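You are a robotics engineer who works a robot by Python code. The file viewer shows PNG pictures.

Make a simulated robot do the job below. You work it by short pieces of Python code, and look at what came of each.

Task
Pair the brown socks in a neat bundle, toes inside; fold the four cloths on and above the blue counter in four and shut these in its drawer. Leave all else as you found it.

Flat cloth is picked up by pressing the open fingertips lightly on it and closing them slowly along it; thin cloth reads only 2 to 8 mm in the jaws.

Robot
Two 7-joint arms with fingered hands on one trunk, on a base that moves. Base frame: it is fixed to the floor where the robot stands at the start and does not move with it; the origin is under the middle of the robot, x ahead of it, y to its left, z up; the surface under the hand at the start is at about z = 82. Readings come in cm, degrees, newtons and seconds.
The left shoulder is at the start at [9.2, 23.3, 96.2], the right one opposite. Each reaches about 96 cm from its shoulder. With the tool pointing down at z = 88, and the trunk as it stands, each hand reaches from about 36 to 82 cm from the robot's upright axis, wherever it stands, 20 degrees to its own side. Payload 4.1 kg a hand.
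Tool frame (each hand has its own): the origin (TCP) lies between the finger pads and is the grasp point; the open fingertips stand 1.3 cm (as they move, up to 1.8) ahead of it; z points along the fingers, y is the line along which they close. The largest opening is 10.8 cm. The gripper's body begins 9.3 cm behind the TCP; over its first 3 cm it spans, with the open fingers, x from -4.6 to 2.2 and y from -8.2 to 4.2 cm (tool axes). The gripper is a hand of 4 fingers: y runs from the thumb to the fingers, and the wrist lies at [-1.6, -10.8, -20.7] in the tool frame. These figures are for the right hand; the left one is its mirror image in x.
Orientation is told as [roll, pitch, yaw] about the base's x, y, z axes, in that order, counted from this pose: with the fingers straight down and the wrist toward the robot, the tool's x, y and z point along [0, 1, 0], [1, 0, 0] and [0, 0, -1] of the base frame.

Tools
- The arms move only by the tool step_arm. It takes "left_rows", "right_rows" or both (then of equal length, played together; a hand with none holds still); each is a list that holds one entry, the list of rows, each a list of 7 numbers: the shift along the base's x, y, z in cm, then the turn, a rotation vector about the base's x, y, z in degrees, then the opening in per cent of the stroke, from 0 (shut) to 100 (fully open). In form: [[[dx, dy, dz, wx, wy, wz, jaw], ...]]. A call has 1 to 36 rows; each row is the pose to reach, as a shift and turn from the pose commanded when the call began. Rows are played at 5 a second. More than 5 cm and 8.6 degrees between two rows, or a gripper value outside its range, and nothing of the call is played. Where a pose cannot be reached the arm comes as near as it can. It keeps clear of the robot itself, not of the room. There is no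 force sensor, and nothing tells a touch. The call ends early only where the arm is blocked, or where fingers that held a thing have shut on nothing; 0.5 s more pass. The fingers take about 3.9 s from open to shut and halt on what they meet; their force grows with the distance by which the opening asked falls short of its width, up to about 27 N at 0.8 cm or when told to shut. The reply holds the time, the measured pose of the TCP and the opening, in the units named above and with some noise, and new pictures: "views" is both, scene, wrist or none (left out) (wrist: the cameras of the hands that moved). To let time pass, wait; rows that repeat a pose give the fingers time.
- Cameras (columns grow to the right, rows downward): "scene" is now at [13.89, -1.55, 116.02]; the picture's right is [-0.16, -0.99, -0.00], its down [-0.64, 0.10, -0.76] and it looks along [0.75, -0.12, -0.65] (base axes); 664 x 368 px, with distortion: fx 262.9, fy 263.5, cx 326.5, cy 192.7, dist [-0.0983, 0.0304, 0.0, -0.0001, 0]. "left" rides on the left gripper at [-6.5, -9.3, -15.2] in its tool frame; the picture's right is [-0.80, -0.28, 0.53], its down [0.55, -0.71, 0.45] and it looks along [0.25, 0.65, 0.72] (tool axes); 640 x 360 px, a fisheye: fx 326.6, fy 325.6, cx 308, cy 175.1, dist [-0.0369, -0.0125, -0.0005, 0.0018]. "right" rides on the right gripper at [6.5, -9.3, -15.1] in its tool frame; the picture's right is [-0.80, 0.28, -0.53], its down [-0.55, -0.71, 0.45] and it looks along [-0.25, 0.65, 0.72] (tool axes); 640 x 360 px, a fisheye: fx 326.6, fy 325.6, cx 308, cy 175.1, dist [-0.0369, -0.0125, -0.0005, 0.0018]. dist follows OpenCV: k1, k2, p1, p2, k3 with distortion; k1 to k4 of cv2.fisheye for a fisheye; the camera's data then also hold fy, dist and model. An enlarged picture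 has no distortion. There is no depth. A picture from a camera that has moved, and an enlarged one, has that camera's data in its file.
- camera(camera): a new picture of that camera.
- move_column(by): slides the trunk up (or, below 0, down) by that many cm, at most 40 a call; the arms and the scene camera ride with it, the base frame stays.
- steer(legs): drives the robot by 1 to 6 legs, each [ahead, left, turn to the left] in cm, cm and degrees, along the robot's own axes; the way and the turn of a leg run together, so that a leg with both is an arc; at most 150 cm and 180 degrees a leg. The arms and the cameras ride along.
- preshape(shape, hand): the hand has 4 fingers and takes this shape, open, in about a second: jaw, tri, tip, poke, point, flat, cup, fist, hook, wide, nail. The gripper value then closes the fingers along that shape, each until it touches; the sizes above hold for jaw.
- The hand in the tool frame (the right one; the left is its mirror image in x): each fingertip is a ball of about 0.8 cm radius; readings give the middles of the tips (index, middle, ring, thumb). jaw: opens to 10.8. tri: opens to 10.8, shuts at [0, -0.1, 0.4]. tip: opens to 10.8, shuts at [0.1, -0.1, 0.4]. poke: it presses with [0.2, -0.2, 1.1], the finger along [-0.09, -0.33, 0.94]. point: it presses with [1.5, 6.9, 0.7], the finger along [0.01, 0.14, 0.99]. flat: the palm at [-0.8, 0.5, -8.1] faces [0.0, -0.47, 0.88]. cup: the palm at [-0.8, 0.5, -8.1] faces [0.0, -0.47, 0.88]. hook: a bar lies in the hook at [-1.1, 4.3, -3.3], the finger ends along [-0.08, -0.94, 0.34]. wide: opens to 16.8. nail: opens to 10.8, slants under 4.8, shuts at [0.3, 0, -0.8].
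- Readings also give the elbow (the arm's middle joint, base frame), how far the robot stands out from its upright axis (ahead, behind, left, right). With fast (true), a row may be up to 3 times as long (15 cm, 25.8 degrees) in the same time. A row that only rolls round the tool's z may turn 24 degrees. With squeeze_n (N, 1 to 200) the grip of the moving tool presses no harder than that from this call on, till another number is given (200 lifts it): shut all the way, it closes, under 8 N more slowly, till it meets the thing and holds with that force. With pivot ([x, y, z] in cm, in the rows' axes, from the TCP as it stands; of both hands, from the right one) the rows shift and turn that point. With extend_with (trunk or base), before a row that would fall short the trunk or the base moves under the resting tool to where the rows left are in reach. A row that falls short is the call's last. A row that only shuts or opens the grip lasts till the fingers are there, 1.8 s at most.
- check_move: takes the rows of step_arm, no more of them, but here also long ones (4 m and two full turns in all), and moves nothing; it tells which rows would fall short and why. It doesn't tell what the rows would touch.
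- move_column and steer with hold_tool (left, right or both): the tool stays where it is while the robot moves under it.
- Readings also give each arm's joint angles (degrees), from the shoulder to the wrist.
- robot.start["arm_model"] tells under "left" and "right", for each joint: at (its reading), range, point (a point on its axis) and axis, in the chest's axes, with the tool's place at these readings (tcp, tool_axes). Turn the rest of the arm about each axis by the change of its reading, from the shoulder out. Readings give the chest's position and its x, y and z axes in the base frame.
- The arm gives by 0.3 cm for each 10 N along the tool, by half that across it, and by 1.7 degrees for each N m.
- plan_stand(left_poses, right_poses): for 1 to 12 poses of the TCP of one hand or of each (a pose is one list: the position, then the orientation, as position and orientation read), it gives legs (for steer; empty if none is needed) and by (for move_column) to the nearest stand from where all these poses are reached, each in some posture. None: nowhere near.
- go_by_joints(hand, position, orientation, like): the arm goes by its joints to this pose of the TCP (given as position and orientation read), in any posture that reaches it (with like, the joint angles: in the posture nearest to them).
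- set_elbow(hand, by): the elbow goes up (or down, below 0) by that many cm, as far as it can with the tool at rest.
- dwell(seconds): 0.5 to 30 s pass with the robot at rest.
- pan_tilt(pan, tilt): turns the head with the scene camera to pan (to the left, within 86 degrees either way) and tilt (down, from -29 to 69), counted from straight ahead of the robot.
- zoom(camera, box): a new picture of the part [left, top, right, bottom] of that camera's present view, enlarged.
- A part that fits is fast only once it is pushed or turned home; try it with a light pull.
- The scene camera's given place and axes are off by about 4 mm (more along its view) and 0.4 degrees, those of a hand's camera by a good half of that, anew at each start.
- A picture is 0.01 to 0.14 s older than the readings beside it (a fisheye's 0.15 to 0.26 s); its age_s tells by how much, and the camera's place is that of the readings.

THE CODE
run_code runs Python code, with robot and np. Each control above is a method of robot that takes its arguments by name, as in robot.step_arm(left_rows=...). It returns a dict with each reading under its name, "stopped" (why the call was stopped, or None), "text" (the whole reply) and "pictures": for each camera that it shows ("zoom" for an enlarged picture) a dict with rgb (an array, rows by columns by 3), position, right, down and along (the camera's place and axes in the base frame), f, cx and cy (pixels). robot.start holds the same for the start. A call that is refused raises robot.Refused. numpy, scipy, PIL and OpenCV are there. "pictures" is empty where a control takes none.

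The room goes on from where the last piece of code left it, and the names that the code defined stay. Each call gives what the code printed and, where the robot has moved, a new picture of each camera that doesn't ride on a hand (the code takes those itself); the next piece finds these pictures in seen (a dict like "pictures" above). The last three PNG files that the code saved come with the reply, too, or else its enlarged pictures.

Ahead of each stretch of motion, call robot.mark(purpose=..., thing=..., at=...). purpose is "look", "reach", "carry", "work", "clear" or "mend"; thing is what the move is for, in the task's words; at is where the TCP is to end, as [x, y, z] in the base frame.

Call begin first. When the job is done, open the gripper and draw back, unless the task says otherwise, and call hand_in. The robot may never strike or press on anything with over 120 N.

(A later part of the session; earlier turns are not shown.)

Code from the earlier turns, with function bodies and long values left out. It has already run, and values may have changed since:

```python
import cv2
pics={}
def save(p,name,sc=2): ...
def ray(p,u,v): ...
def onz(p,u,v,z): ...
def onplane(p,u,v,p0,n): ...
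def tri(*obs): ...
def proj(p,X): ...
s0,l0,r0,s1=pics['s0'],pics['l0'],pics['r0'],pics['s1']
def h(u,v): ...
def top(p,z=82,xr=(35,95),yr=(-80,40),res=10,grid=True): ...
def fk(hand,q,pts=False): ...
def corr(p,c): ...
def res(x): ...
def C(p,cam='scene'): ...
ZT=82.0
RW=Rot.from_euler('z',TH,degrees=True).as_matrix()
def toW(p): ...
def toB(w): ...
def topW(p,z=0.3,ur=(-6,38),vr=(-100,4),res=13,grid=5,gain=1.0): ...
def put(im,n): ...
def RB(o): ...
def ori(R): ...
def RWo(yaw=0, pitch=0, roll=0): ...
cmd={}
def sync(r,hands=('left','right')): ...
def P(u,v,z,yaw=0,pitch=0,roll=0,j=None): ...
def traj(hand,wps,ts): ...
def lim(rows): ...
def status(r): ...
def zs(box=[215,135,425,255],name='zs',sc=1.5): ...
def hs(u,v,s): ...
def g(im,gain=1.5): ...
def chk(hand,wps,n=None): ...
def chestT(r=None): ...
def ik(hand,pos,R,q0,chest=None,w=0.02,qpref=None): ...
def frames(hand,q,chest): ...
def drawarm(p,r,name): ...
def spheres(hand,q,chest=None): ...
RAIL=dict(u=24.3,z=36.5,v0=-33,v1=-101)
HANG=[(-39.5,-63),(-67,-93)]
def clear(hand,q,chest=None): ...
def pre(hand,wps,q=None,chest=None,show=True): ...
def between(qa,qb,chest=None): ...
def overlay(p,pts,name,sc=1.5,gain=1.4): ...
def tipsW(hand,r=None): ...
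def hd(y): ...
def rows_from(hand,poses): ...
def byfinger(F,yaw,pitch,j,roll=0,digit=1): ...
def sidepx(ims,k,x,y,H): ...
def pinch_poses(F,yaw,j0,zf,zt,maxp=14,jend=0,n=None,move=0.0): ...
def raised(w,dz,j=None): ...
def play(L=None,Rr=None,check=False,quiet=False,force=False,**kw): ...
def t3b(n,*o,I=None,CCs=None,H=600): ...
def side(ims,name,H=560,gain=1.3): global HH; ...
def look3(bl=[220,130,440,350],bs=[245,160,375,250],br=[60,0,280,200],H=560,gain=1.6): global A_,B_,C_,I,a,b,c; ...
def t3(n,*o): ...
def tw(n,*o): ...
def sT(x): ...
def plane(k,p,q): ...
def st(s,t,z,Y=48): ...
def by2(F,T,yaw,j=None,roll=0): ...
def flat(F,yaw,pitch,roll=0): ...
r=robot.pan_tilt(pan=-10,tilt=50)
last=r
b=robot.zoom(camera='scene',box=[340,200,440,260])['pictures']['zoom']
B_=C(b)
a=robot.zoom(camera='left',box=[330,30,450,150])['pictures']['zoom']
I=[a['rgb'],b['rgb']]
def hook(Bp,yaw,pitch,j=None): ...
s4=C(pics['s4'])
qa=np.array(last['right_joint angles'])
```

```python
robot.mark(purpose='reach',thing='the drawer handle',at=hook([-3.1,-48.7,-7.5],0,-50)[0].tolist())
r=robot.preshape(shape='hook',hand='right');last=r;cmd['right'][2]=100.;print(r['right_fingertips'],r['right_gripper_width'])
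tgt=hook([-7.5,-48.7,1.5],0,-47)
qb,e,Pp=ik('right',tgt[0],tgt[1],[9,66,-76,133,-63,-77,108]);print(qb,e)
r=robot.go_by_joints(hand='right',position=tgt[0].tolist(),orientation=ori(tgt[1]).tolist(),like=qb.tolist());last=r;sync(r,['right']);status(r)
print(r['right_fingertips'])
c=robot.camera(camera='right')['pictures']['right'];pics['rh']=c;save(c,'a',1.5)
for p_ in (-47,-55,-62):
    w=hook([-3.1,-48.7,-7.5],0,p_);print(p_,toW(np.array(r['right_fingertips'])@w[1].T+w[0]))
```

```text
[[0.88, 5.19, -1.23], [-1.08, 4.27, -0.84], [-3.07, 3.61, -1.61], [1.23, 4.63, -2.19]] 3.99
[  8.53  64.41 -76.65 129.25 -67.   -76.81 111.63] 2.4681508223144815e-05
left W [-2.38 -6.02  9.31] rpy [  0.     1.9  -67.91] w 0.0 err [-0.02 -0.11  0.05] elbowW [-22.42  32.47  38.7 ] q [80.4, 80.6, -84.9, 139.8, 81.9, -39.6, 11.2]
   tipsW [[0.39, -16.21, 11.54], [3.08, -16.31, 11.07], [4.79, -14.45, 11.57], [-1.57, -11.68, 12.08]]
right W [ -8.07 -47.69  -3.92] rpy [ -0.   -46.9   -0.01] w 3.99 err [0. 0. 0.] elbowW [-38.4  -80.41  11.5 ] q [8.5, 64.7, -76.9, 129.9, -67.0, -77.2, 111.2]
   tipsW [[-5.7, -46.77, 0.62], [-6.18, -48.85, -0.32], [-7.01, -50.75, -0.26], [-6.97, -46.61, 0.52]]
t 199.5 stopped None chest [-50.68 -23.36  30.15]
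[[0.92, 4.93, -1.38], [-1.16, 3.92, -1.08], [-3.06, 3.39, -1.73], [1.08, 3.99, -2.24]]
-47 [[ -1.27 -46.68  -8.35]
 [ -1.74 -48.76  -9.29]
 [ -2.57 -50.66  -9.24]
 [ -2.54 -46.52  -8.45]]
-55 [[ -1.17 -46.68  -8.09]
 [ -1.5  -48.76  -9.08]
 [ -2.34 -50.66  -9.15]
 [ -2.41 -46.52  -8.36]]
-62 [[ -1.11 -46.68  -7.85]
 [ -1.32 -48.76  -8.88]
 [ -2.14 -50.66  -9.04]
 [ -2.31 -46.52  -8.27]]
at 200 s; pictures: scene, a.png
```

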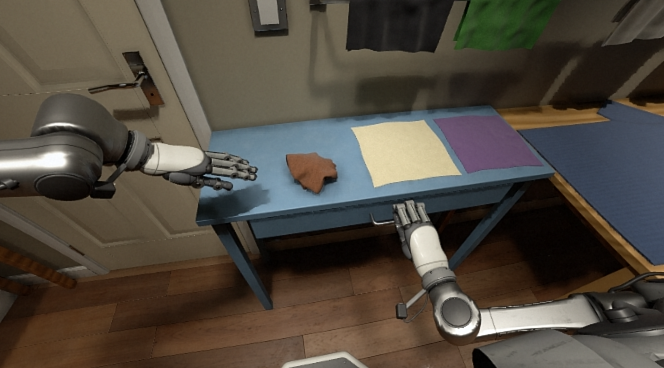

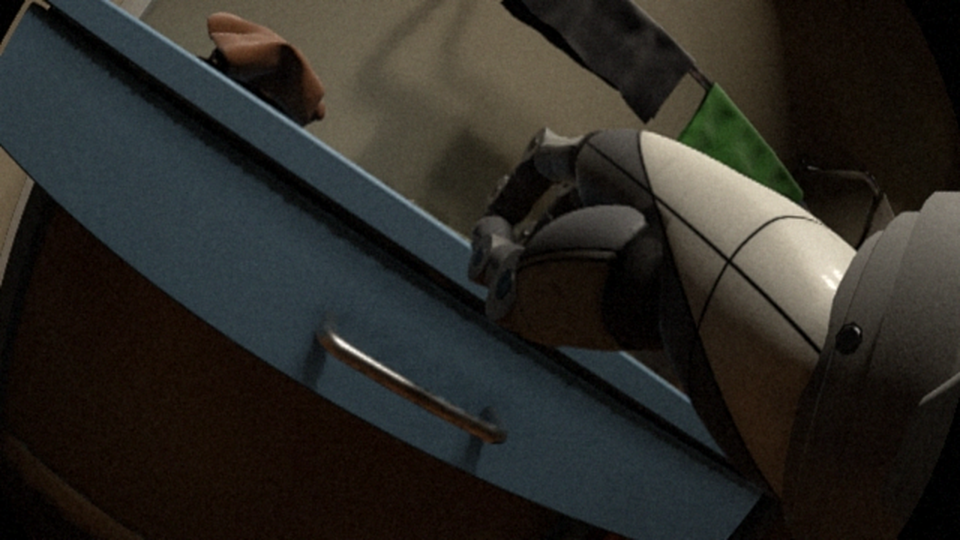

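```python
look3(bl=[330,0,450,110],bs=[380,185,450,255],br=[290,70,460,260],gain=2.0,H=640)
```

```text
at 200 s; pictures: a.png
```

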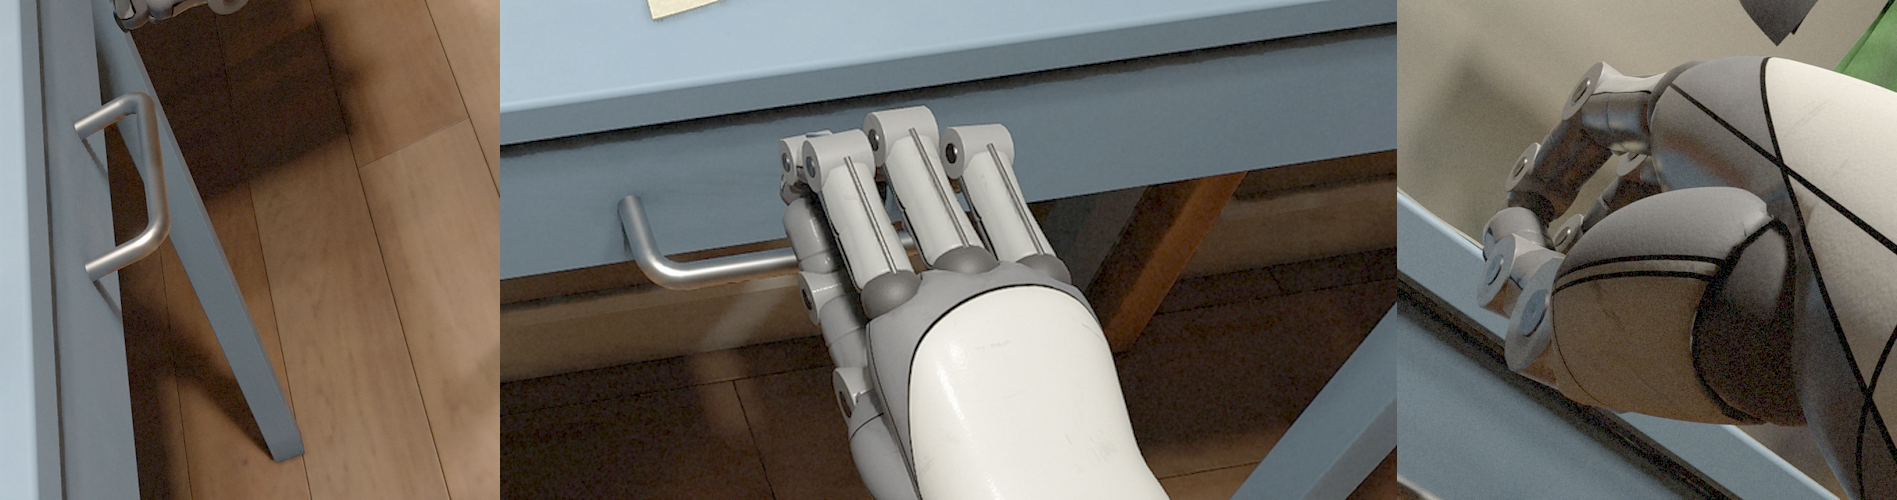

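```python
r=robot.preshape(shape='jaw',hand='right');last=r;cmd['right'][2]=100.;print(r['right_fingertips'],r['right_gripper_width'])
def grip(Bp,yaw,pitch,depth,j=None):
    R=RWo(yaw,pitch,0);return [toB(Bp)+R[:,2]*depth,R,j]
BAR=np.array([-3.15,-48.2,-7.5])
wr=[grip(BAR,0,-50,-4.0,30),grip(BAR,0,-50,0.6,24)]
pre('right',wr+[grip(BAR+[-22,0,0],0,-50,0.6)])
Rr=traj('right',wr,[14,20])
r=play(None,Rr);print(r['right_fingertips'])
look3(bl=[330,0,450,110],bs=[360,190,440,260],br=[270,140,420,310],gain=2.0,H=640)
```

```text
[[0.8, 5.96, 0.43], [-1.03, 5.89, 0.25], [-2.72, 6.24, -0.04], [-0.68, -6.02, 0.24]] 10.26
r [ 10  64 -76 124 -69 -76 116] 0.0 {'wall': (38.9, 'tcp'), 'rail': (45.8, 'knuckle'), 'hang': (38.0, 'knuckle'), 'top': (8.2, 'knuckle')}
r [ 12  61 -75 117 -68 -72 119] 0.0 {'wall': (35.3, 'tcp'), 'rail': (45.7, 'knuckle'), 'hang': (37.0, 'knuckle'), 'top': (4.5, 'knuckle')}
r [ -6  64 -89 124 -93 -89 120] 0.0 {'wall': (57.3, 'tcp'), 'rail': (61.8, 'knuckle'), 'hang': (55.4, 'knuckle'), 'top': (26.5, 'knuckle')}
left W [-2.38 -6.02  9.31] rpy [  0.     1.9  -67.91] w 0.0 err [-0.02 -0.1   0.05] elbowW [-22.42  32.47  38.7 ] q [80.4, 80.6, -84.9, 139.8, 81.9, -39.6, 11.3]
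   tipsW [[0.39, -16.2, 11.54], [3.08, -16.3, 11.07], [4.79, -14.44, 11.57], [-1.57, -11.67, 12.08]]
right W [ -2.6  -48.18  -7.82] rpy [ -0.3  -49.9    0.29] w 2.58 err [0.09 0.02 0.07] elbowW [-35.84 -78.86   9.8 ] q [12.6, 60.8, -75.4, 117.3, -67.7, -72.8, 118.6]
   tipsW [[-0.97, -47.22, -6.59], [-1.01, -49.17, -6.46], [-1.25, -50.92, -6.16], [-3.6, -48.23, -9.5]]
t 204.9 stopped None chest [-50.65 -23.36  30.16]
[[0.95, 1.99, 0.45], [-1.0, 2.06, 0.34], [-2.75, 2.13, -0.04], [-0.05, -1.93, 0.31]]
at 205 s; pictures: scene, a.png
```

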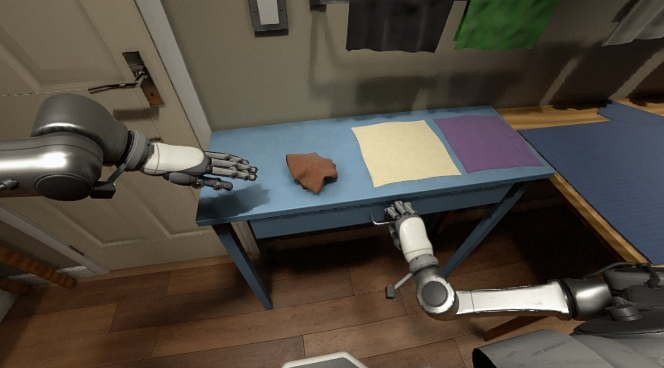

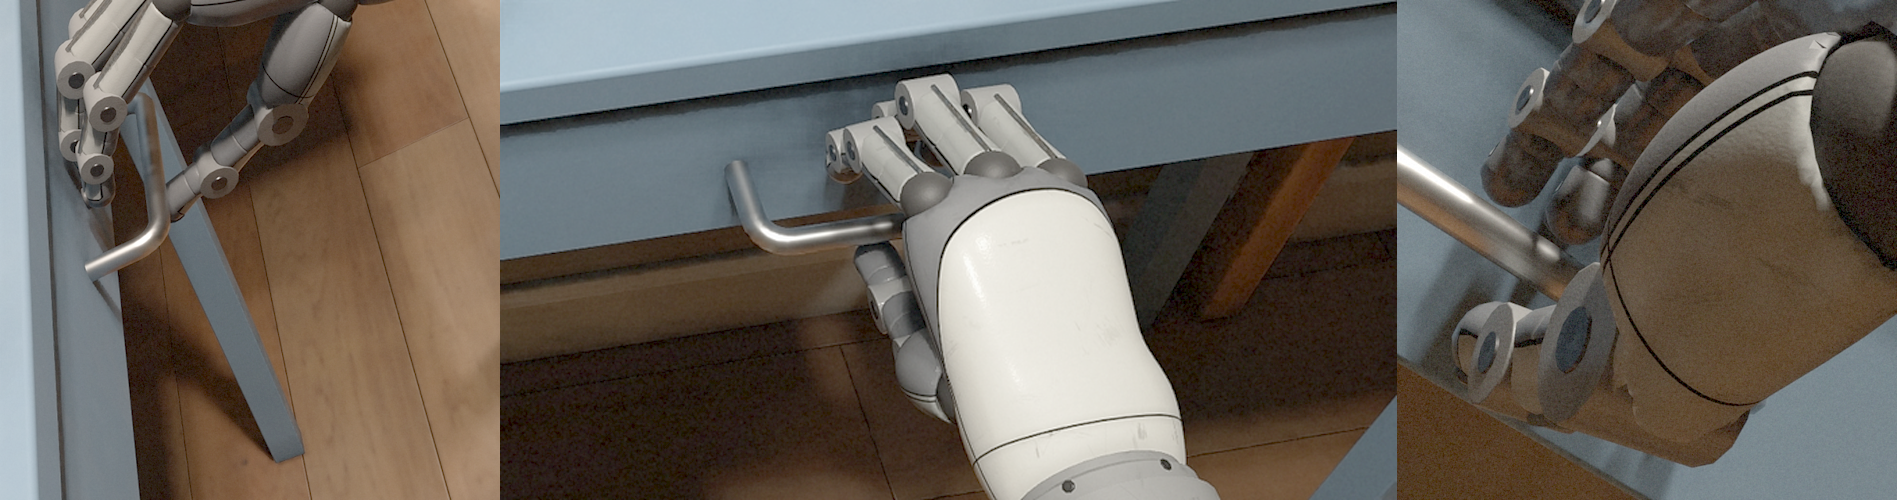

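```python
robot.mark(purpose='work',thing='the drawer',at=grip(BAR+[-21,0,0],0,-50,0.6)[0].tolist())
wr=[grip(BAR,0,-50,0.7,0),grip(BAR,0,-50,0.7,0)]
r=play(None,traj('right',wr,[5,7]),quiet=True);print(r['right_gripper_width'],r['right_fingertips'])
wr=[grip(BAR+[-2,0,0],0,-50,0.7),grip(BAR+[-16,0,0],0,-50,0.7)]
r=play(None,traj('right',wr,[4,16]));print(r['right_fingertips'])
b=robot.zoom(camera='scene',box=[220,150,560,340])['pictures']['zoom'];put(cv2.resize(g(b['rgb'],1.7),None,fx=2,fy=2,interpolation=cv2.INTER_CUBIC),'a')
```

```text
0.53 [[0.66, 0.38, 0.18], [-0.98, 0.55, 0.11], [-2.69, 0.59, 0.08], [0.22, -0.63, 0.12]]
left W [-2.34 -6.08  9.3 ] rpy [  0.     1.9  -67.91] w 0.0 err [ 0.03 -0.16  0.04] elbowW [-22.52  32.48  38.7 ] q [80.5, 80.6, -84.9, 139.8, 82.0, -39.6, 11.2]
   tipsW [[0.43, -16.27, 11.53], [3.12, -16.37, 11.06], [4.83, -14.5, 11.56], [-1.53, -11.74, 12.07]]
right W [-18.38 -48.23  -8.34] rpy [ -0.3  -50.     0.49] w 0.11 err [ 0.24 -0.03 -0.39] elbowW [-44.7  -79.98  10.2 ] q [-2.9, 63.3, -82.7, 123.5, -86.2, -83.3, 119.3]
   tipsW [[-17.97, -47.43, -8.16], [-18.13, -49.24, -8.13], [-18.12, -50.97, -8.05], [-18.55, -48.05, -8.91]]
t 211.2 stopped None chest [-50.59 -23.44  30.13]
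[[0.8, 0.4, 0.2], [-1.01, 0.31, 0.05], [-2.74, 0.37, 0.0], [0.18, -0.55, 0.23]]
at 211 s; pictures: scene, a.png
```

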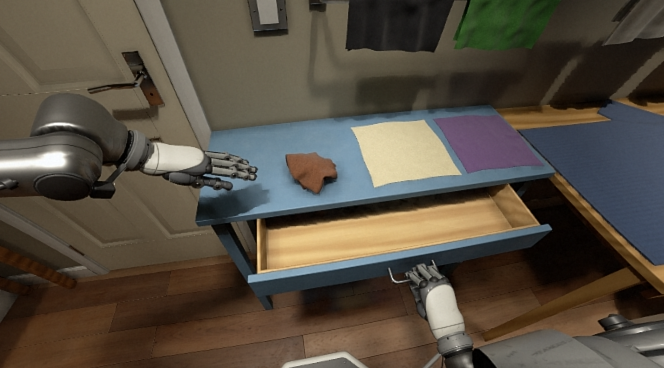

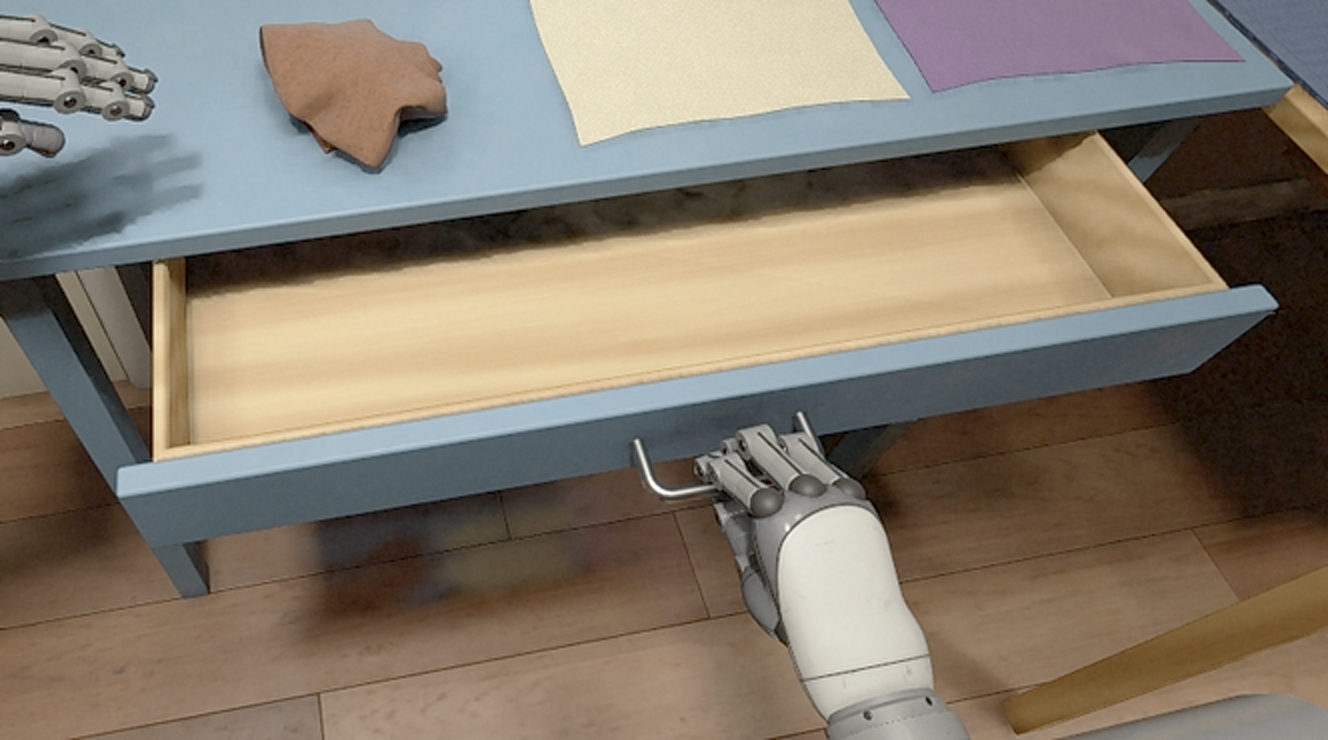

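```python
wr=[grip(BAR+[-19,0,-0.3],0,-50,0.7)]
r=play(None,traj('right',wr,[5]),quiet=True)
e=(np.array(r['right_position'])-cmd['right'][0])@RW;print(e,r['right_gripper_width'],r['right_fingertips'])
if e[0]<0.55 and not r['stopped']:
    r=play(None,traj('right',[grip(BAR+[-22,0,-0.3],0,-50,0.7)],[6]));print(r['right_fingertips'])
b=robot.zoom(camera='scene',box=[220,150,590,368])['pictures']['zoom'];pics['dr']=b;put(cv2.resize(g(b['rgb'],1.7),None,fx=2,fy=2,interpolation=cv2.INTER_CUBIC),'a')
```

```text
[ 0.27  0.02 -0.14] 0.11 [[0.34, 0.34, 0.22], [-1.0, 0.29, 0.16], [-2.66, 0.56, -0.03], [0.18, -0.55, 0.23]]
left W [-2.36 -6.06  9.3 ] rpy [  0.     1.9  -67.91] w 0.0 err [ 0.01 -0.14  0.04] elbowW [-22.42  32.47  38.7 ] q [80.5, 80.6, -84.9, 139.8, 82.2, -39.6, 11.1]
   tipsW [[0.42, -16.24, 11.53], [3.1, -16.35, 11.06], [4.82, -14.48, 11.56], [-1.55, -11.72, 12.07]]
right W [-24.37 -48.19  -8.39] rpy [ -0.4  -50.     0.59] w 0.11 err [ 0.24  0.01 -0.14] elbowW [-47.84 -80.02  10.5 ] q [-8.4, 63.5, -86.2, 123.3, -93.6, -87.4, 120.1]
   tipsW [[-23.99, -47.85, -8.27], [-24.06, -49.19, -8.27], [-24.02, -50.85, -7.93], [-24.55, -48.02, -8.96]]
t 214.5 stopped None chest [-50.66 -23.41  30.07]
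[[0.34, 0.34, 0.22], [-1.0, 0.29, 0.16], [-2.66, 0.56, -0.03], [0.18, -0.55, 0.23]]
at 215 s; pictures: scene, a.png
```

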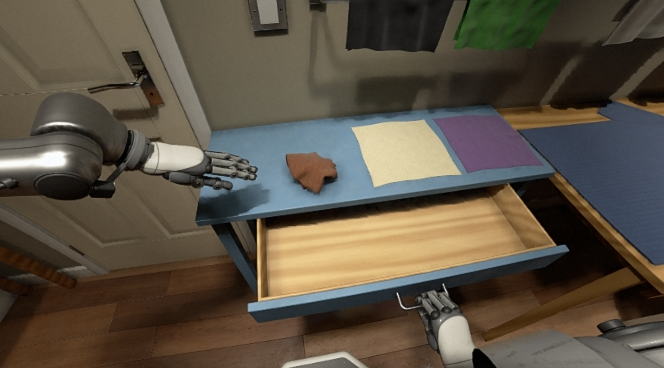

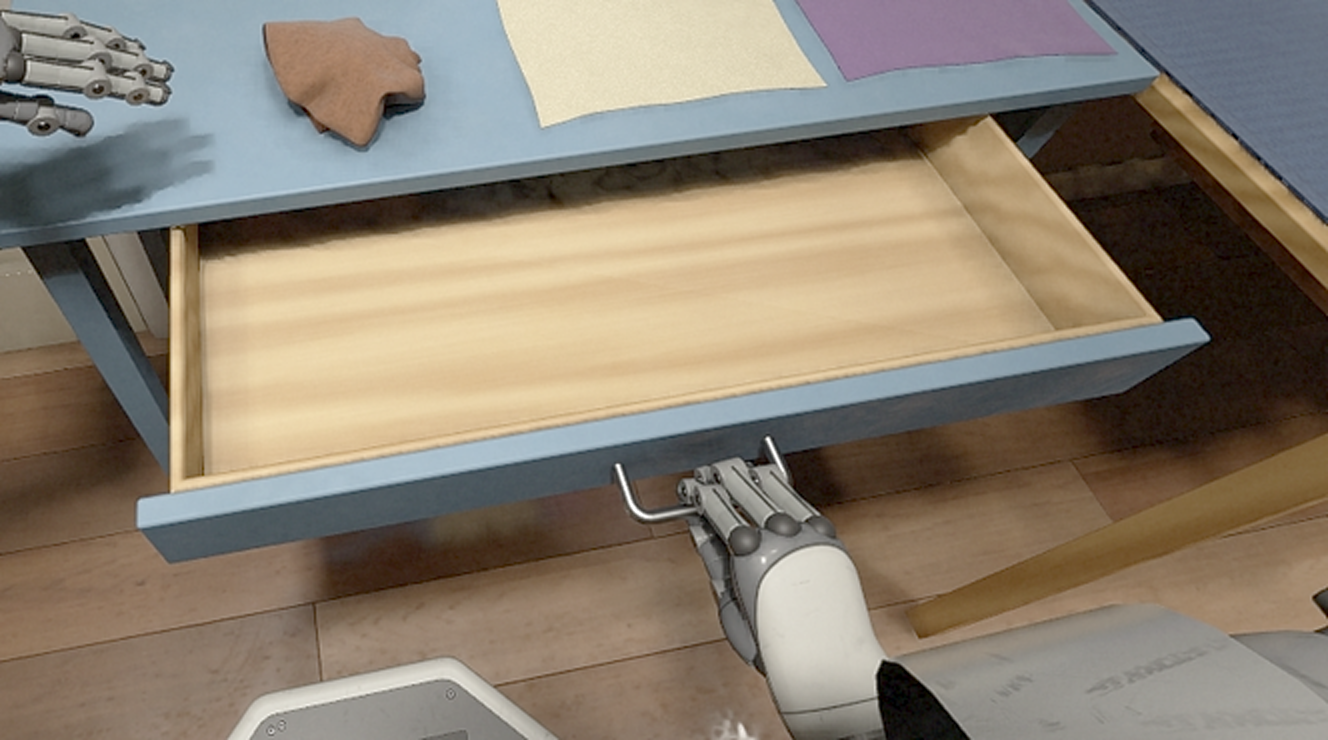

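```python
D=C(pics['dr'])
def onu(p,px,u): return toW(onplane(p,*px,toB([u,0,0]),RW[:,0]))
def onv(p,px,v): return toW(onplane(p,*px,toB([0,v,0]),RW[:,1]))
def onzw(p,px,z): return toW(onz(p,*px,ZT+z))
hb=onzw(D,h(665,517),-7.5);print('bar',hb,'post',onzw(D,h(618,467),-7.55))
uf=onzw(D,h(618,467),-7.55)[0]
for n,px in dict(TL=(138,528),TR=(1209,338),BL=(169,562),BR=(1120,393)).items(): print(n,onu(D,h(*px),uf))
zt=onu(D,h(138,528),uf)[2]
for n,px in dict(panel_inL=(138,500),panel_inR=(1194,319)).items(): print(n,onzw(D,h(*px),zt))
for z in (zt-0.5,zt-1): 
    i1=onzw(D,h(1148,317),z);i2=onzw(D,h(185,480),z);print(z,i1,i2,onzw(D,h(1000,135),z),'floor',onv(D,h(1055,329),i1[1]),onv(D,h(930,170),i1[1]),onv(D,h(203,470),i2[1]))
robot.mark(purpose='clear',thing='the drawer handle',at=toB([-2,-50,12]).tolist())
B2=BAR+[-21.8,0,-0.1]
wr=[grip(B2,0,-50,0.6,26),grip(B2,0,-50,-3.5,32),P(-24,-49,4,4,-44,j=36),P(-12,-49,10,15,-28,j=40),P(-1,-47,11,32,-8,j=40)]
pre('right',wr)
Rr=traj('right',wr,[6,10,15,22,30]);play(None,Rr,check=True)
```

```text
bar [-25.17 -45.27  -7.5 ] post [-21.52 -43.33  -7.55]
TL [-21.52 -12.06  -2.5 ]
TR [-21.52 -84.98  -2.31]
BL [-21.52 -12.19 -10.77]
BR [-21.52 -85.24 -11.77]
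panel_inL [-19.88 -12.02  -2.5 ]
panel_inR [-20.  -85.3  -2.5]
-2.995886197083678 [-19.14 -82.76  -3.  ] [-18.98 -14.78  -3.  ] [ -1.88 -83.14  -3.  ] floor [-16.17 -82.76 -10.53] [  0.77 -82.76 -11.08] [-16.1  -14.78  -9.75]
-3.495886197083678 [-18.96 -83.3   -3.5 ] [-18.8  -14.69  -3.5 ] [ -1.54 -83.69  -3.5 ] floor [-15.97 -83.3  -11.1 ] [  1.14 -83.3  -11.66] [-15.9  -14.69 -10.31]
r [ -8  64 -86 124 -93 -87 120] 0.0 {'wall': (57.1, 'tcp'), 'rail': (61.7, 'knuckle'), 'hang': (55.3, 'knuckle'), 'top': (26.3, 'knuckle')}
r [-11  66 -89 128 -97 -90 118] 0.0 {'wall': (60.3, 'tcp'), 'rail': (62.8, 'upper'), 'hang': (56.8, 'tcp'), 'top': (29.5, 'knuckle')}
r [  36   66 -142  144  -91 -115  114] 1.2 {'wall': (56.4, 'tcp'), 'rail': (49.3, 'upper'), 'hang': (46.1, 'upper'), 'top': (27.0, 'upper')}
r [  91  109 -147  144  -67  -37  143] 3.7 {'wall': (42.4, 'tcp'), 'rail': (37.6, 'knuckle'), 'hang': (32.8, 'knuckle'), 'top': (17.5, 'thumb')}
r [ 110   91 -136  143   17  -27   84] 0.0 {'wall': (30.2, 'knuckle'), 'rail': (25.8, 'knuckle'), 'hang': (19.8, 'knuckle'), 'top': (13.9, 'thumb')}
[(2.41, 3.99)] ['right hand would fall short: row 15, 16, 17, 18, 19, 20, 21, 22, 23, 24, 25, 26, 27, 28, 29, 30 (row 15: joint 4 at its end (1 is at the shoulder); short by 1.8 cm and 2.0 degrees; another posture of the arm reaches the last pose; with extend_with the robot looks for a place from which the rows are in reach)']
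at 215 s; pictures: scene
```

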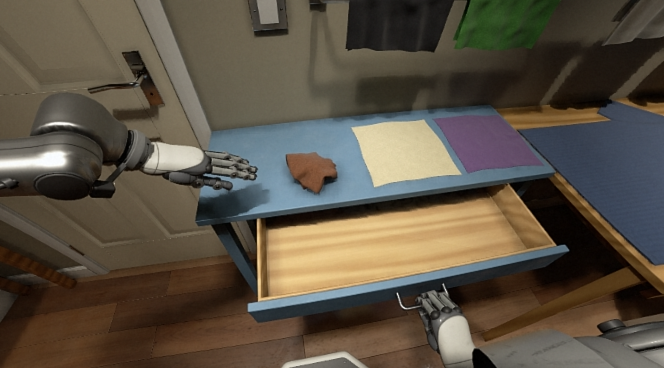

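```python
wr=[grip(B2,0,-50,0.6,26),grip(B2,0,-50,-3.3,32),P(-24,-47.5,1.2,3,-52,j=34),P(-11,-42,4.5,14,-42,j=36),P(0,-33,10,35,-10,j=38)]
pre('right',wr)
Rr=traj('right',wr,[6,10,14,21,30]);play(None,Rr,check=True)
r=play(None,Rr)
r=robot.preshape(shape='jaw',hand='left');last=r;cmd['left'][2]=100.;status(r)
```

```text
r [ -8  64 -86 124 -93 -87 120] 0.0 {'wall': (57.1, 'tcp'), 'rail': (61.7, 'knuckle'), 'hang': (55.3, 'knuckle'), 'top': (26.3, 'knuckle')}
r [-11  66 -88 128 -97 -90 118] 0.0 {'wall': (60.1, 'tcp'), 'rail': (62.8, 'knuckle'), 'hang': (56.7, 'tcp'), 'top': (29.3, 'knuckle')}
r [ -8  71 -86 139 -95 -85 112] 0.0 {'wall': (56.5, 'tcp'), 'rail': (56.5, 'knuckle'), 'hang': (50.4, 'tcp'), 'top': (27.0, 'knuckle')}
r [ -7  62 -55 144 -60 -53  91] 1.3 {'wall': (42.6, 'tcp'), 'rail': (42.3, 'knuckle'), 'hang': (36.5, 'knuckle'), 'top': (15.0, 'thumb')}
r [  86   70 -103  144   21  -50   88] 0.0 {'wall': (29.3, 'knuckle'), 'rail': (25.7, 'knuckle'), 'hang': (19.8, 'knuckle'), 'top': (12.5, 'thumb')}
[(2.34, 5.28)] ['right hand would fall short: row 19, 20, 21, 22, 23, 24, 25, 26, 27, 28, 29, 30 (row 19: joint 4 at its end (1 is at the shoulder); short by 2.1 cm and 2.0 degrees; another posture of the arm reaches the last pose; with extend_with the robot looks for a place from which the rows are in reach)']
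[(2.34, 5.28)] ['right hand would fall short: row 19, 20, 21, 22, 23, 24, 25, 26, 27, 28, 29, 30 (row 19: joint 4 at its end (1 is at the shoulder); short by 2.1 cm and 2.0 degrees; another posture of the arm reaches the last pose; with extend_with the robot looks for a place from which the rows are in reach)']
Traceback (most recent call last):
  File "code83", line 5, in <module>
    r=play(None,Rr)
  File "code34", line 13, in play
    raise RuntimeError('not in reach')
RuntimeError: not in reach
at 215 s; pictures: scene
```

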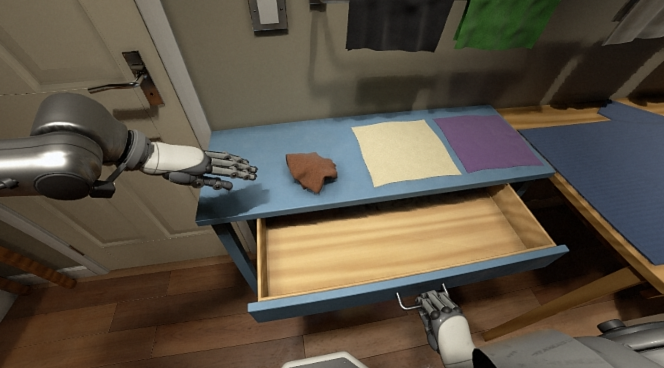

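```python
r=play(None,traj('right',wr[:2],[6,10]),quiet=True);print(r['right_gripper_width'])
r=robot.move_column(by=8);last=r;sync(r);status(r)
wr=[P(-12,-44,3.5,8,-50,j=36),P(-3,-38,7,22,-32,j=38),P(2,-33,10.5,36,-10,j=38)]
pre('right',wr)
Rr=traj('right',wr,[6,11,17]);play(None,Rr,check=True)
```

```text
3.57
left W [-2.38 -6.01 17.24] rpy [  0.     1.9  -67.91] w 0.0 err [0. 0. 0.] elbowW [-22.42  32.47  46.8 ] q [81.1, 80.6, -85.7, 139.7, 82.1, -39.2, 11.1]
   tipsW [[0.4, -16.19, 19.47], [3.08, -16.29, 19.0], [4.8, -14.43, 19.5], [-1.57, -11.66, 20.01]]
right W [-27.41 -48.15   2.5 ] rpy [ -0.3  -49.9    0.29] w 3.57 err [0. 0. 0.] elbowW [-49.44 -80.59  19.8 ] q [-11.3, 65.4, -88.6, 127.9, -97.4, -89.8, 117.3]
   tipsW [[-25.57, -47.38, 4.1], [-25.42, -49.16, 4.16], [-25.7, -50.92, 4.43], [-28.76, -48.37, 0.4]]
t 219.5 stopped None chest [-50.73 -23.36  38.07]
r [  4  63 -77 128 -78 -71 113] 0.0 {'wall': (44.3, 'tcp'), 'rail': (44.5, 'knuckle'), 'hang': (38.5, 'tcp'), 'top': (16.3, 'thumb')}
r [ 20  62 -69 137 -32 -56  85] 0.0 {'wall': (34.5, 'tcp'), 'rail': (32.2, 'knuckle'), 'hang': (26.0, 'knuckle'), 'top': (10.3, 'thumb')}
r [ 42  56 -60 137  26 -65  55] 0.0 {'wall': (27.3, 'knuckle'), 'rail': (23.9, 'palm'), 'hang': (17.8, 'knuckle'), 'top': (12.7, 'thumb')}
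[(3.26, 5.66)] ['every row is in reach']
at 219 s; pictures: scene
```

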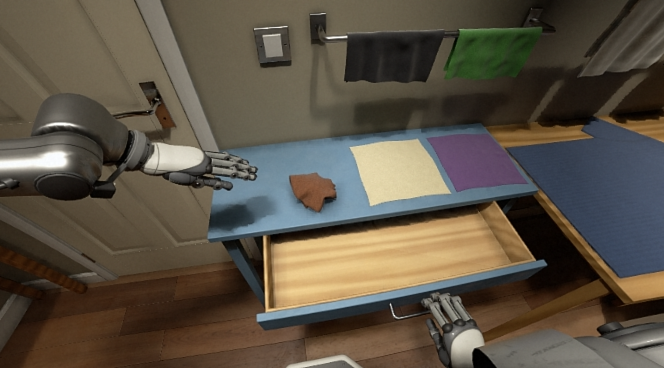

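```python
BOXES=dict(top=([0,-97.5,-2.3],[34.3,0,0]),dfront=([-21.6,-85.3,-11.5],[-19,-12,-2.5]),dL=([-19,-14.8,-11],[0,-13.6,-3]),dR=([-19,-84.2,-11],[0,-83,-3]),dfloor=([-19,-83,-12],[0,-14.8,-10.5]),socks=([2,-36,0],[15,-23,5.5]),wood=([-30,-200,-8],[34,-100,-3]))
def clear(hand,q,chest=None):
    S=spheres(hand,q,chest);o={}
    def up(k,d,n):
        if k not in o or d<o[k][0]: o[k]=(round(float(d),1),n)
    for c,r_,n in S:
        up('wall',(32.5 if c[1]>-30 else 34.3)-c[0]-r_,n)
        dv=max(c[1]-RAIL['v0'],RAIL['v1']-c[1],0)
        up('rail',np.linalg.norm([c[0]-RAIL['u'],dv,c[2]-RAIL['z']])-1-r_,n)
        for a_,b_ in HANG:
            up('hang',np.linalg.norm([max(abs(c[0]-RAIL['u'])-1.3,0),max(c[1]-a_,b_-c[1],0),max(24.4-c[2],c[2]-37.5,0)])-r_,n)
        for k,(lo,hi) in BOXES.items():
            if n=='tcp' and k in('top','dfloor'): continue
            up(k,np.linalg.norm(np.maximum(np.maximum(np.array(lo)-c,c-np.array(hi)),0))-r_,n)
    return {k:v for k,v in o.items() if v[0]<6}
pre('right',wr)
robot.mark(purpose='reach',thing='the cream cloth',at=toB([4.5,-68,2]).tolist())
r=play(None,Rr,quiet=True)
r=robot.preshape(shape='jaw',hand='left');last=r;cmd['left'][2]=100.
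r=robot.steer(legs=[[2,-34,-0.4]]);last=r;sync(r)
r=robot.pan_tilt(pan=0,tilt=47);last=r;status(r)
pics['s5']=r['pictures']['scene']
b=robot.zoom(camera='scene',box=[240,110,480,230])['pictures']['zoom'];pics['c0']=b
put(topW(C(b),0.2,ur=(-3,36),vr=(-100,-36),res=20,gain=1.3),'top')
```

```text
r [  4  63 -77 128 -78 -71 113] 0.0 {'dfront': (4.4, 'thumb')}
r [ 20  62 -69 137 -32 -56  85] 0.0 {'socks': (4.6, 'tcp')}
r [ 42  56 -60 137  26 -65  55] 0.0 {'socks': (4.0, 'tcp')}
left W [ -0.14 -40.58  17.28] rpy [ -0.     1.8  -68.51] w 10.6 err [-0.   -0.22  0.05] elbowW [-19.93  -1.97  46.9 ] q [80.9, 80.7, -85.7, 140.0, 81.5, -39.2, 11.6]
   tipsW [[1.27, -46.43, 16.71], [3.1, -46.0, 16.71], [4.79, -45.3, 16.97], [-1.76, -34.74, 17.3]]
right W [  3.99 -67.56  10.58] rpy [  0.1  -10.3   35.39] w 4.14 err [ 0.   -0.19 -0.03] elbowW [ -15.05 -109.84   34.3 ] q [61.7, 64.4, -86.4, 137.3, 17.1, -53.3, 75.6]
   tipsW [[5.78, -65.28, 10.77], [6.9, -66.76, 10.7], [7.85, -68.26, 10.95], [1.99, -69.26, 9.79]]
t 227.6 stopped None chest [-48.46 -57.45  38.21]
at 228 s; pictures: scene, top.png
```

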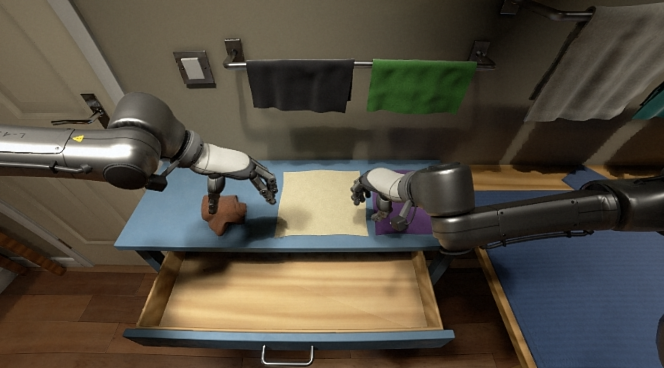

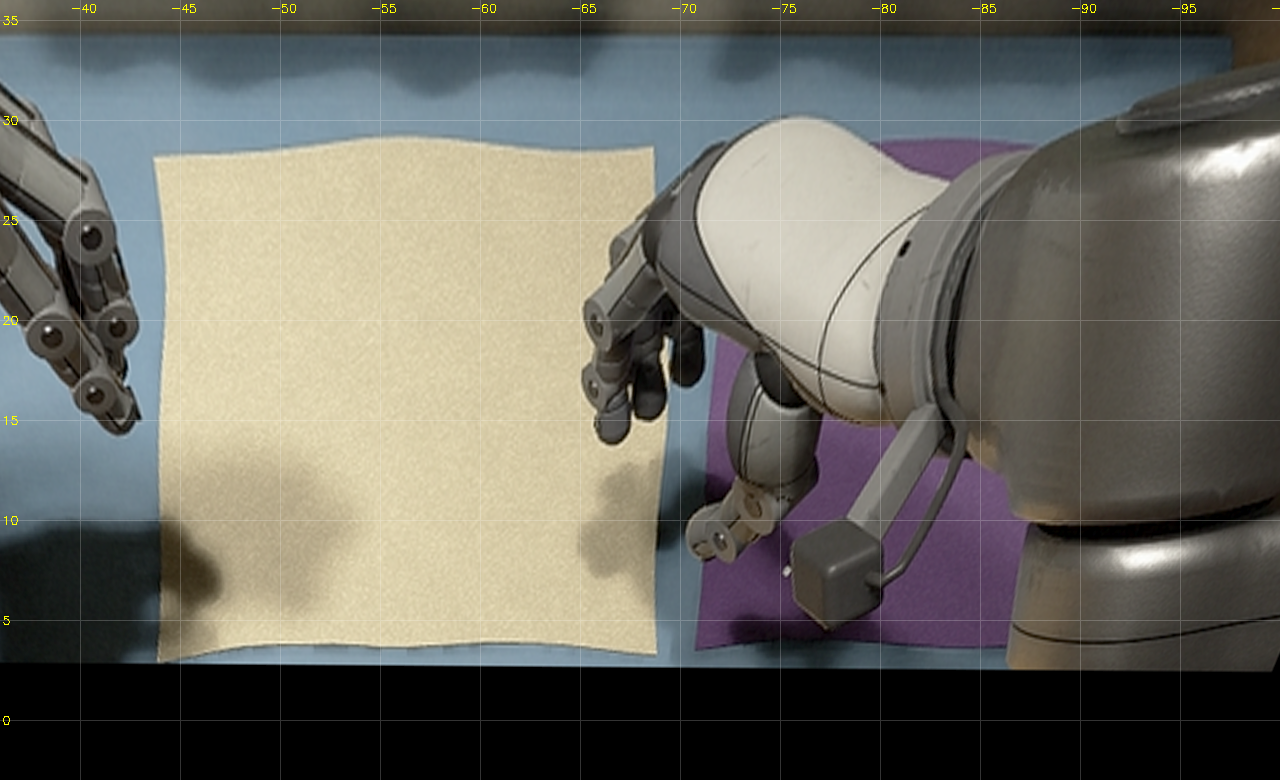

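```python
def corner_pinch(corner,yaw,dcl=4.2,dth=1.35,zf=0.8,zt=0.72,maxp=6,diag=None):
    d=hd(yaw if diag is None else diag);F=np.array(corner)+d*dcl
    j0=(dcl+dth-1.6)/10.8*100
    return pinch_poses(F,yaw,j0,zf,zt,maxp=maxp,n=int(np.ceil(j0/3.8)))
NL=np.array([2.9,-43.9]);NR=np.array([3.3,-68.85])
pl=corner_pinch(NL,-43);pr=corner_pinch(NR,41)
ql=pre('left',[raised(pl[0],3),pl[0]]);qr=pre('right',[raised(pr[0],3),pr[0]]);print(between(ql[-1],qr[-1]))
ql=pre('left',[P(-2,-46,8.2,-35,-8),P(4,-46,10.3,-28,5),P(14.6,-46,2.6,-15,25)]);qr=pre('right',[P(-2,-66.8,8.2,35,-8),P(4,-66.8,10.3,28,5),P(14.6,-66.8,2.6,15,25)]);print([between(x,y) for x,y in zip(ql,qr)])
L=traj('left',[raised(pl[0],3),raised(pl[0],0.15)],[14,18]);Rr=traj('right',[raised(pr[0],3),raised(pr[0],0.15)],[14,18])
r=play(L,Rr)
look3(bl=[250,150,400,330],bs=[260,190,400,260],br=[220,150,370,330],gain=1.3)
```

```text
l [ 64  64 -94 130  25 -43  64] 0.0 {'socks': (5.1, 'thumb')}
l [ 61  62 -95 127  21 -41  66] 0.0 {'top': (3.8, 'thumb'), 'socks': (4.2, 'thumb')}
r [ 61  60 -89 129  27 -48  64] 0.0 {}
r [ 58  58 -90 126  23 -46  65] 0.0 {'top': (3.8, 'thumb')}
(14.6, 'knuckle', 'knuckle')
l [ 62  67 -96 144   8 -57  83] 0.0 {}
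l [ 73  62 -89 135  41 -62  75] 0.0 {}
l [ 75  44 -88  99  71 -65  60] 0.0 {'hang': (2.1, 'wrist')}
r [ 58  62 -90 143  10 -61  79] 0.0 {}
r [ 69  58 -83 134  42 -67  73] 0.0 {}
r [ 72  41 -82  98  69 -70  60] 0.0 {'hang': (2.1, 'wrist')}
[(13.6, 'knuckle', 'knuckle'), (12.2, 'cam', 'cam'), (4.7, 'cam', 'cam')]
left W [  3.89 -45.11   1.38] rpy [  0.    -1.6  -43.31] w 3.91 err [-0.04 -0.25  0.12] elbowW [-16.18  -5.35  29.4 ] q [52.7, 61.3, -83.3, 128.2, 26.7, -46.7, 55.8]
   tipsW [[5.21, -47.54, 1.01], [6.63, -46.31, 1.15], [7.74, -45.02, 1.4], [1.96, -43.07, 0.98]]
right W [  4.38 -68.08   1.44] rpy [ 0.   -2.3  40.79] w 3.84 err [ 0.01 -0.16  0.18] elbowW [ -13.75 -107.91   31.5 ] q [60.1, 59.2, -92.2, 126.7, 20.9, -45.8, 67.3]
   tipsW [[5.86, -65.68, 1.07], [7.19, -67.02, 1.16], [8.3, -68.4, 1.43], [2.48, -70.02, 1.02]]
t 231.7 stopped None chest [-48.51 -57.46  38.23]
at 232 s; pictures: scene, a.png
```

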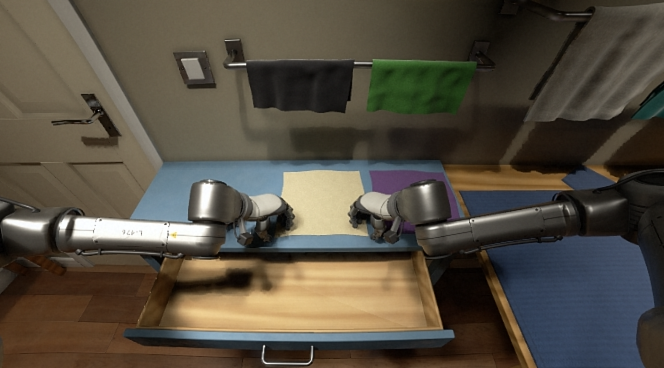

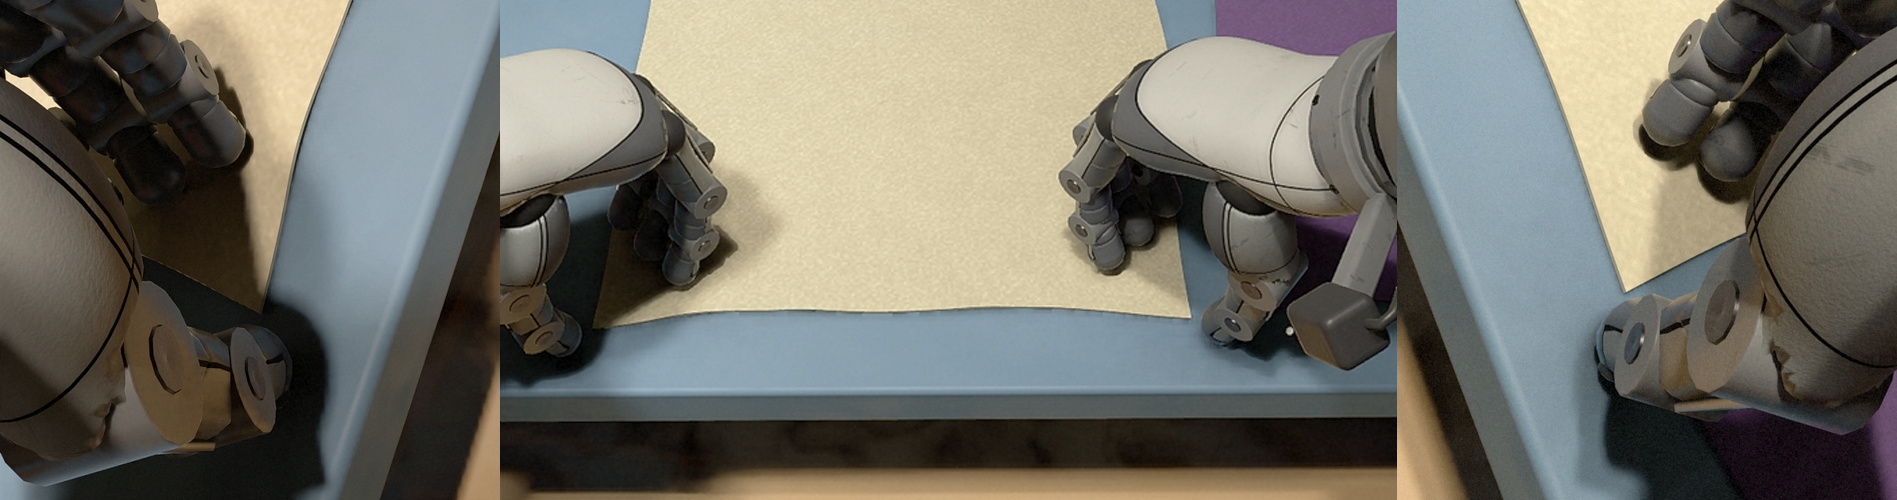

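```python
r=play(rows_from('left',pl+[pl[-1]]*2),rows_from('right',pr+[pr[-1]]*2));print(r['left_fingertips'],r['right_fingertips'])
look3(bl=[270,170,390,310],bs=[260,190,400,260],br=[230,170,350,310],gain=1.3)
```

```text
left W [  5.04 -46.27   1.43] rpy [  0.    -4.2  -43.01] w 0.0 err [-0.05 -0.33  0.32] elbowW [-16.06  -5.87  28.2 ] q [51.3, 59.6, -81.8, 126.3, 24.1, -45.6, 56.6]
   tipsW [[4.89, -47.47, 1.02], [5.93, -45.77, 0.93], [6.89, -44.27, 1.39], [4.59, -46.15, 1.0]]
right W [  5.58 -67.12   1.3 ] rpy [ 0.3  -4.8  40.79] w 0.0 err [ 0.02 -0.23  0.19] elbowW [ -13.69 -107.51   30.3 ] q [58.5, 57.8, -90.6, 124.5, 18.6, -44.2, 67.6]
   tipsW [[5.65, -65.73, 0.86], [6.28, -67.88, 1.27], [7.57, -69.05, 1.28], [5.71, -66.49, 1.53]]
t 235.0 stopped None chest [-48.54 -57.5   38.22]
[[-0.98, 0.67, 0.46], [0.97, 0.27, 0.52], [2.72, -0.02, 0.04], [-0.22, -0.44, 0.4]] [[1.0, 0.92, 0.52], [-1.04, 0.03, 0.03], [-2.76, 0.24, 0.03], [0.39, 0.52, -0.19]]
at 235 s; pictures: scene, a.png
```

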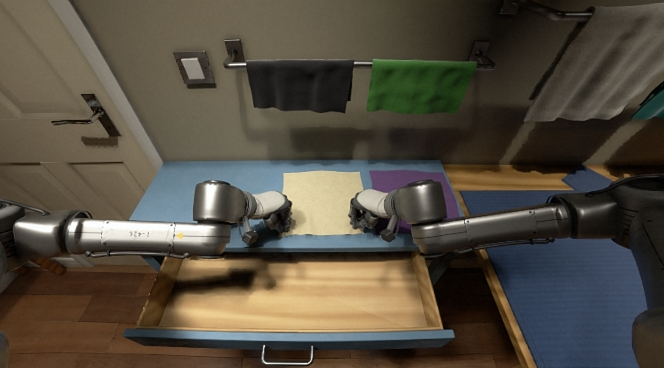

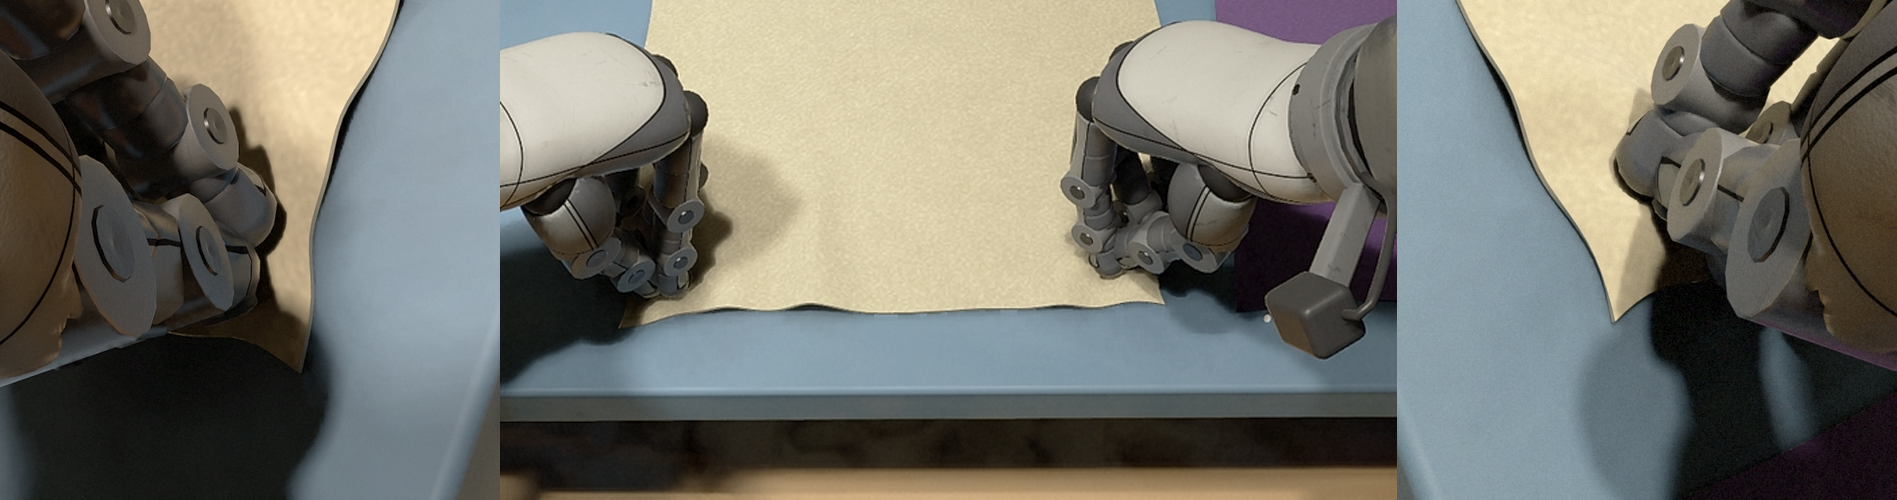

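```python
def edge_poses(v,yaw,u0,zf=0.8,ue=0.35,n=None,maxp=34,uth=-1.35,zth=-0.9):
    """fingers press on the cloth at u0 and draw it over the counter's front edge onto the waiting thumb"""
    c_=np.cos(np.radians(yaw));out=[]
    n=n or int(np.ceil((u0-ue)/0.45))
    def pose(uf,j=None):
        du=(uf-uth)/c_;dz=zf-zth;p=min(np.degrees(np.arctan2(dz+0.1,du)),maxp)
        gap=du/np.cos(np.radians(p));jj=max((gap-1.6)/10.8*100,0)
        w=byfinger([uf,v,zf],yaw,-p,jj)
        if j is not None: w[2]=j
        return w
    for uf in np.linspace(u0,ue,n+1): out.append(pose(uf))
    out+= [pose(ue,0)]*4
    return out
el=edge_poses(-46.9,-10,7.0);er=edge_poses(-65.9,10,7.0)
for w in el[::3]: print(round(w[2]),ori(RW.T@w[1]),toW(w[0]+w[1]@[0,-(0.8+5.4*w[2]/100),0.3]))
ql=pre('left',[el[0],el[7],el[-1]]);qr=pre('right',[er[0],er[7],er[-1]]);print([between(x,y) for x,y in zip(ql,qr)])
robot.mark(purpose='mend',thing='the cream cloth',at=el[-1][0].tolist())
L=traj('left',[raised([cmd['left'][0],cmd['left'][1],8],1.5),raised(el[0],3.2)],[3,14]);Rr=traj('right',[raised([cmd['right'][0],cmd['right'][1],8],1.5),raised(er[0],3.2)],[3,14])
r=play(L,Rr)
look3(bl=[250,130,450,350],bs=[260,160,400,270],br=[170,130,370,350],gain=1.3)
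put(topW(B_,0.2,ur=(-3,32),vr=(-76,-38),res=20,gain=1.3),'top')
```

```text
65 [  0.   -11.99 -10.  ] [ -1.37 -45.42  -0.9 ]
53 [  0.   -14.17 -10.  ] [ -1.37 -45.66  -0.9 ]
41 [ -0.  -17.3 -10. ] [ -1.38 -45.89  -0.9 ]
29 [ -0.   -22.13 -10.  ] [ -1.39 -46.12  -0.91]
18 [  0.   -30.33 -10.  ] [ -1.4  -46.36  -0.91]
4 [  0. -34. -10.] [ -1.41 -46.59  -0.28]
0 [  0. -34. -10.] [ -1.21 -46.63  -0.15]
l [ 45  51 -87 130  -4 -77  94] 0.0 {'top': (2.6, 'thumb')}
l [ 41  51 -90 131 -16 -79  97] 0.0 {'top': (3.2, 'thumb')}
l [ 35  49 -95 126 -41 -81 103] 0.0 {'top': (4.7, 'thumb'), 'dfront': (3.2, 'wrist')}
r [ 52  49 -95 129  -3 -79 101] 0.0 {'top': (2.6, 'thumb')}
r [ 49  48 -98 130 -15 -82 103] 0.0 {'top': (3.2, 'thumb')}
r [  43   46 -103  126  -38  -87  108] 0.0 {'top': (4.7, 'thumb'), 'dfront': (3.4, 'wrist')}
[(7.3, 'cam', 'cam'), (7.3, 'cam', 'cam'), (7.6, 'cam', 'cam')]
left W [  2.71 -46.34   3.52] rpy [  0.1  -11.7   -9.91] w 4.94 err [-0.04 -0.19  0.03] elbowW [-17.94  -9.03  19.7 ] q [39.9, 49.7, -76.6, 134.6, -0.5, -82.7, 85.0]
   tipsW [[5.97, -47.81, 3.7], [6.26, -45.91, 3.8], [6.51, -44.16, 4.24], [-0.48, -45.41, 2.53]]
right W [  2.76 -66.84   3.47] rpy [  0.1  -12.2    9.89] w 6.16 err [ 0.02 -0.19 -0.02] elbowW [ -14.7  -104.73   22.6 ] q [48.3, 49.1, -85.8, 133.7, -0.3, -83.1, 93.2]
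   tipsW [[6.48, -65.37, 3.82], [6.82, -67.17, 3.86], [7.11, -69.0, 4.17], [-0.89, -67.92, 2.31]]
t 238.7 stopped None chest [-48.47 -57.47  38.25]
at 239 s; pictures: scene, a.png, top.png
```

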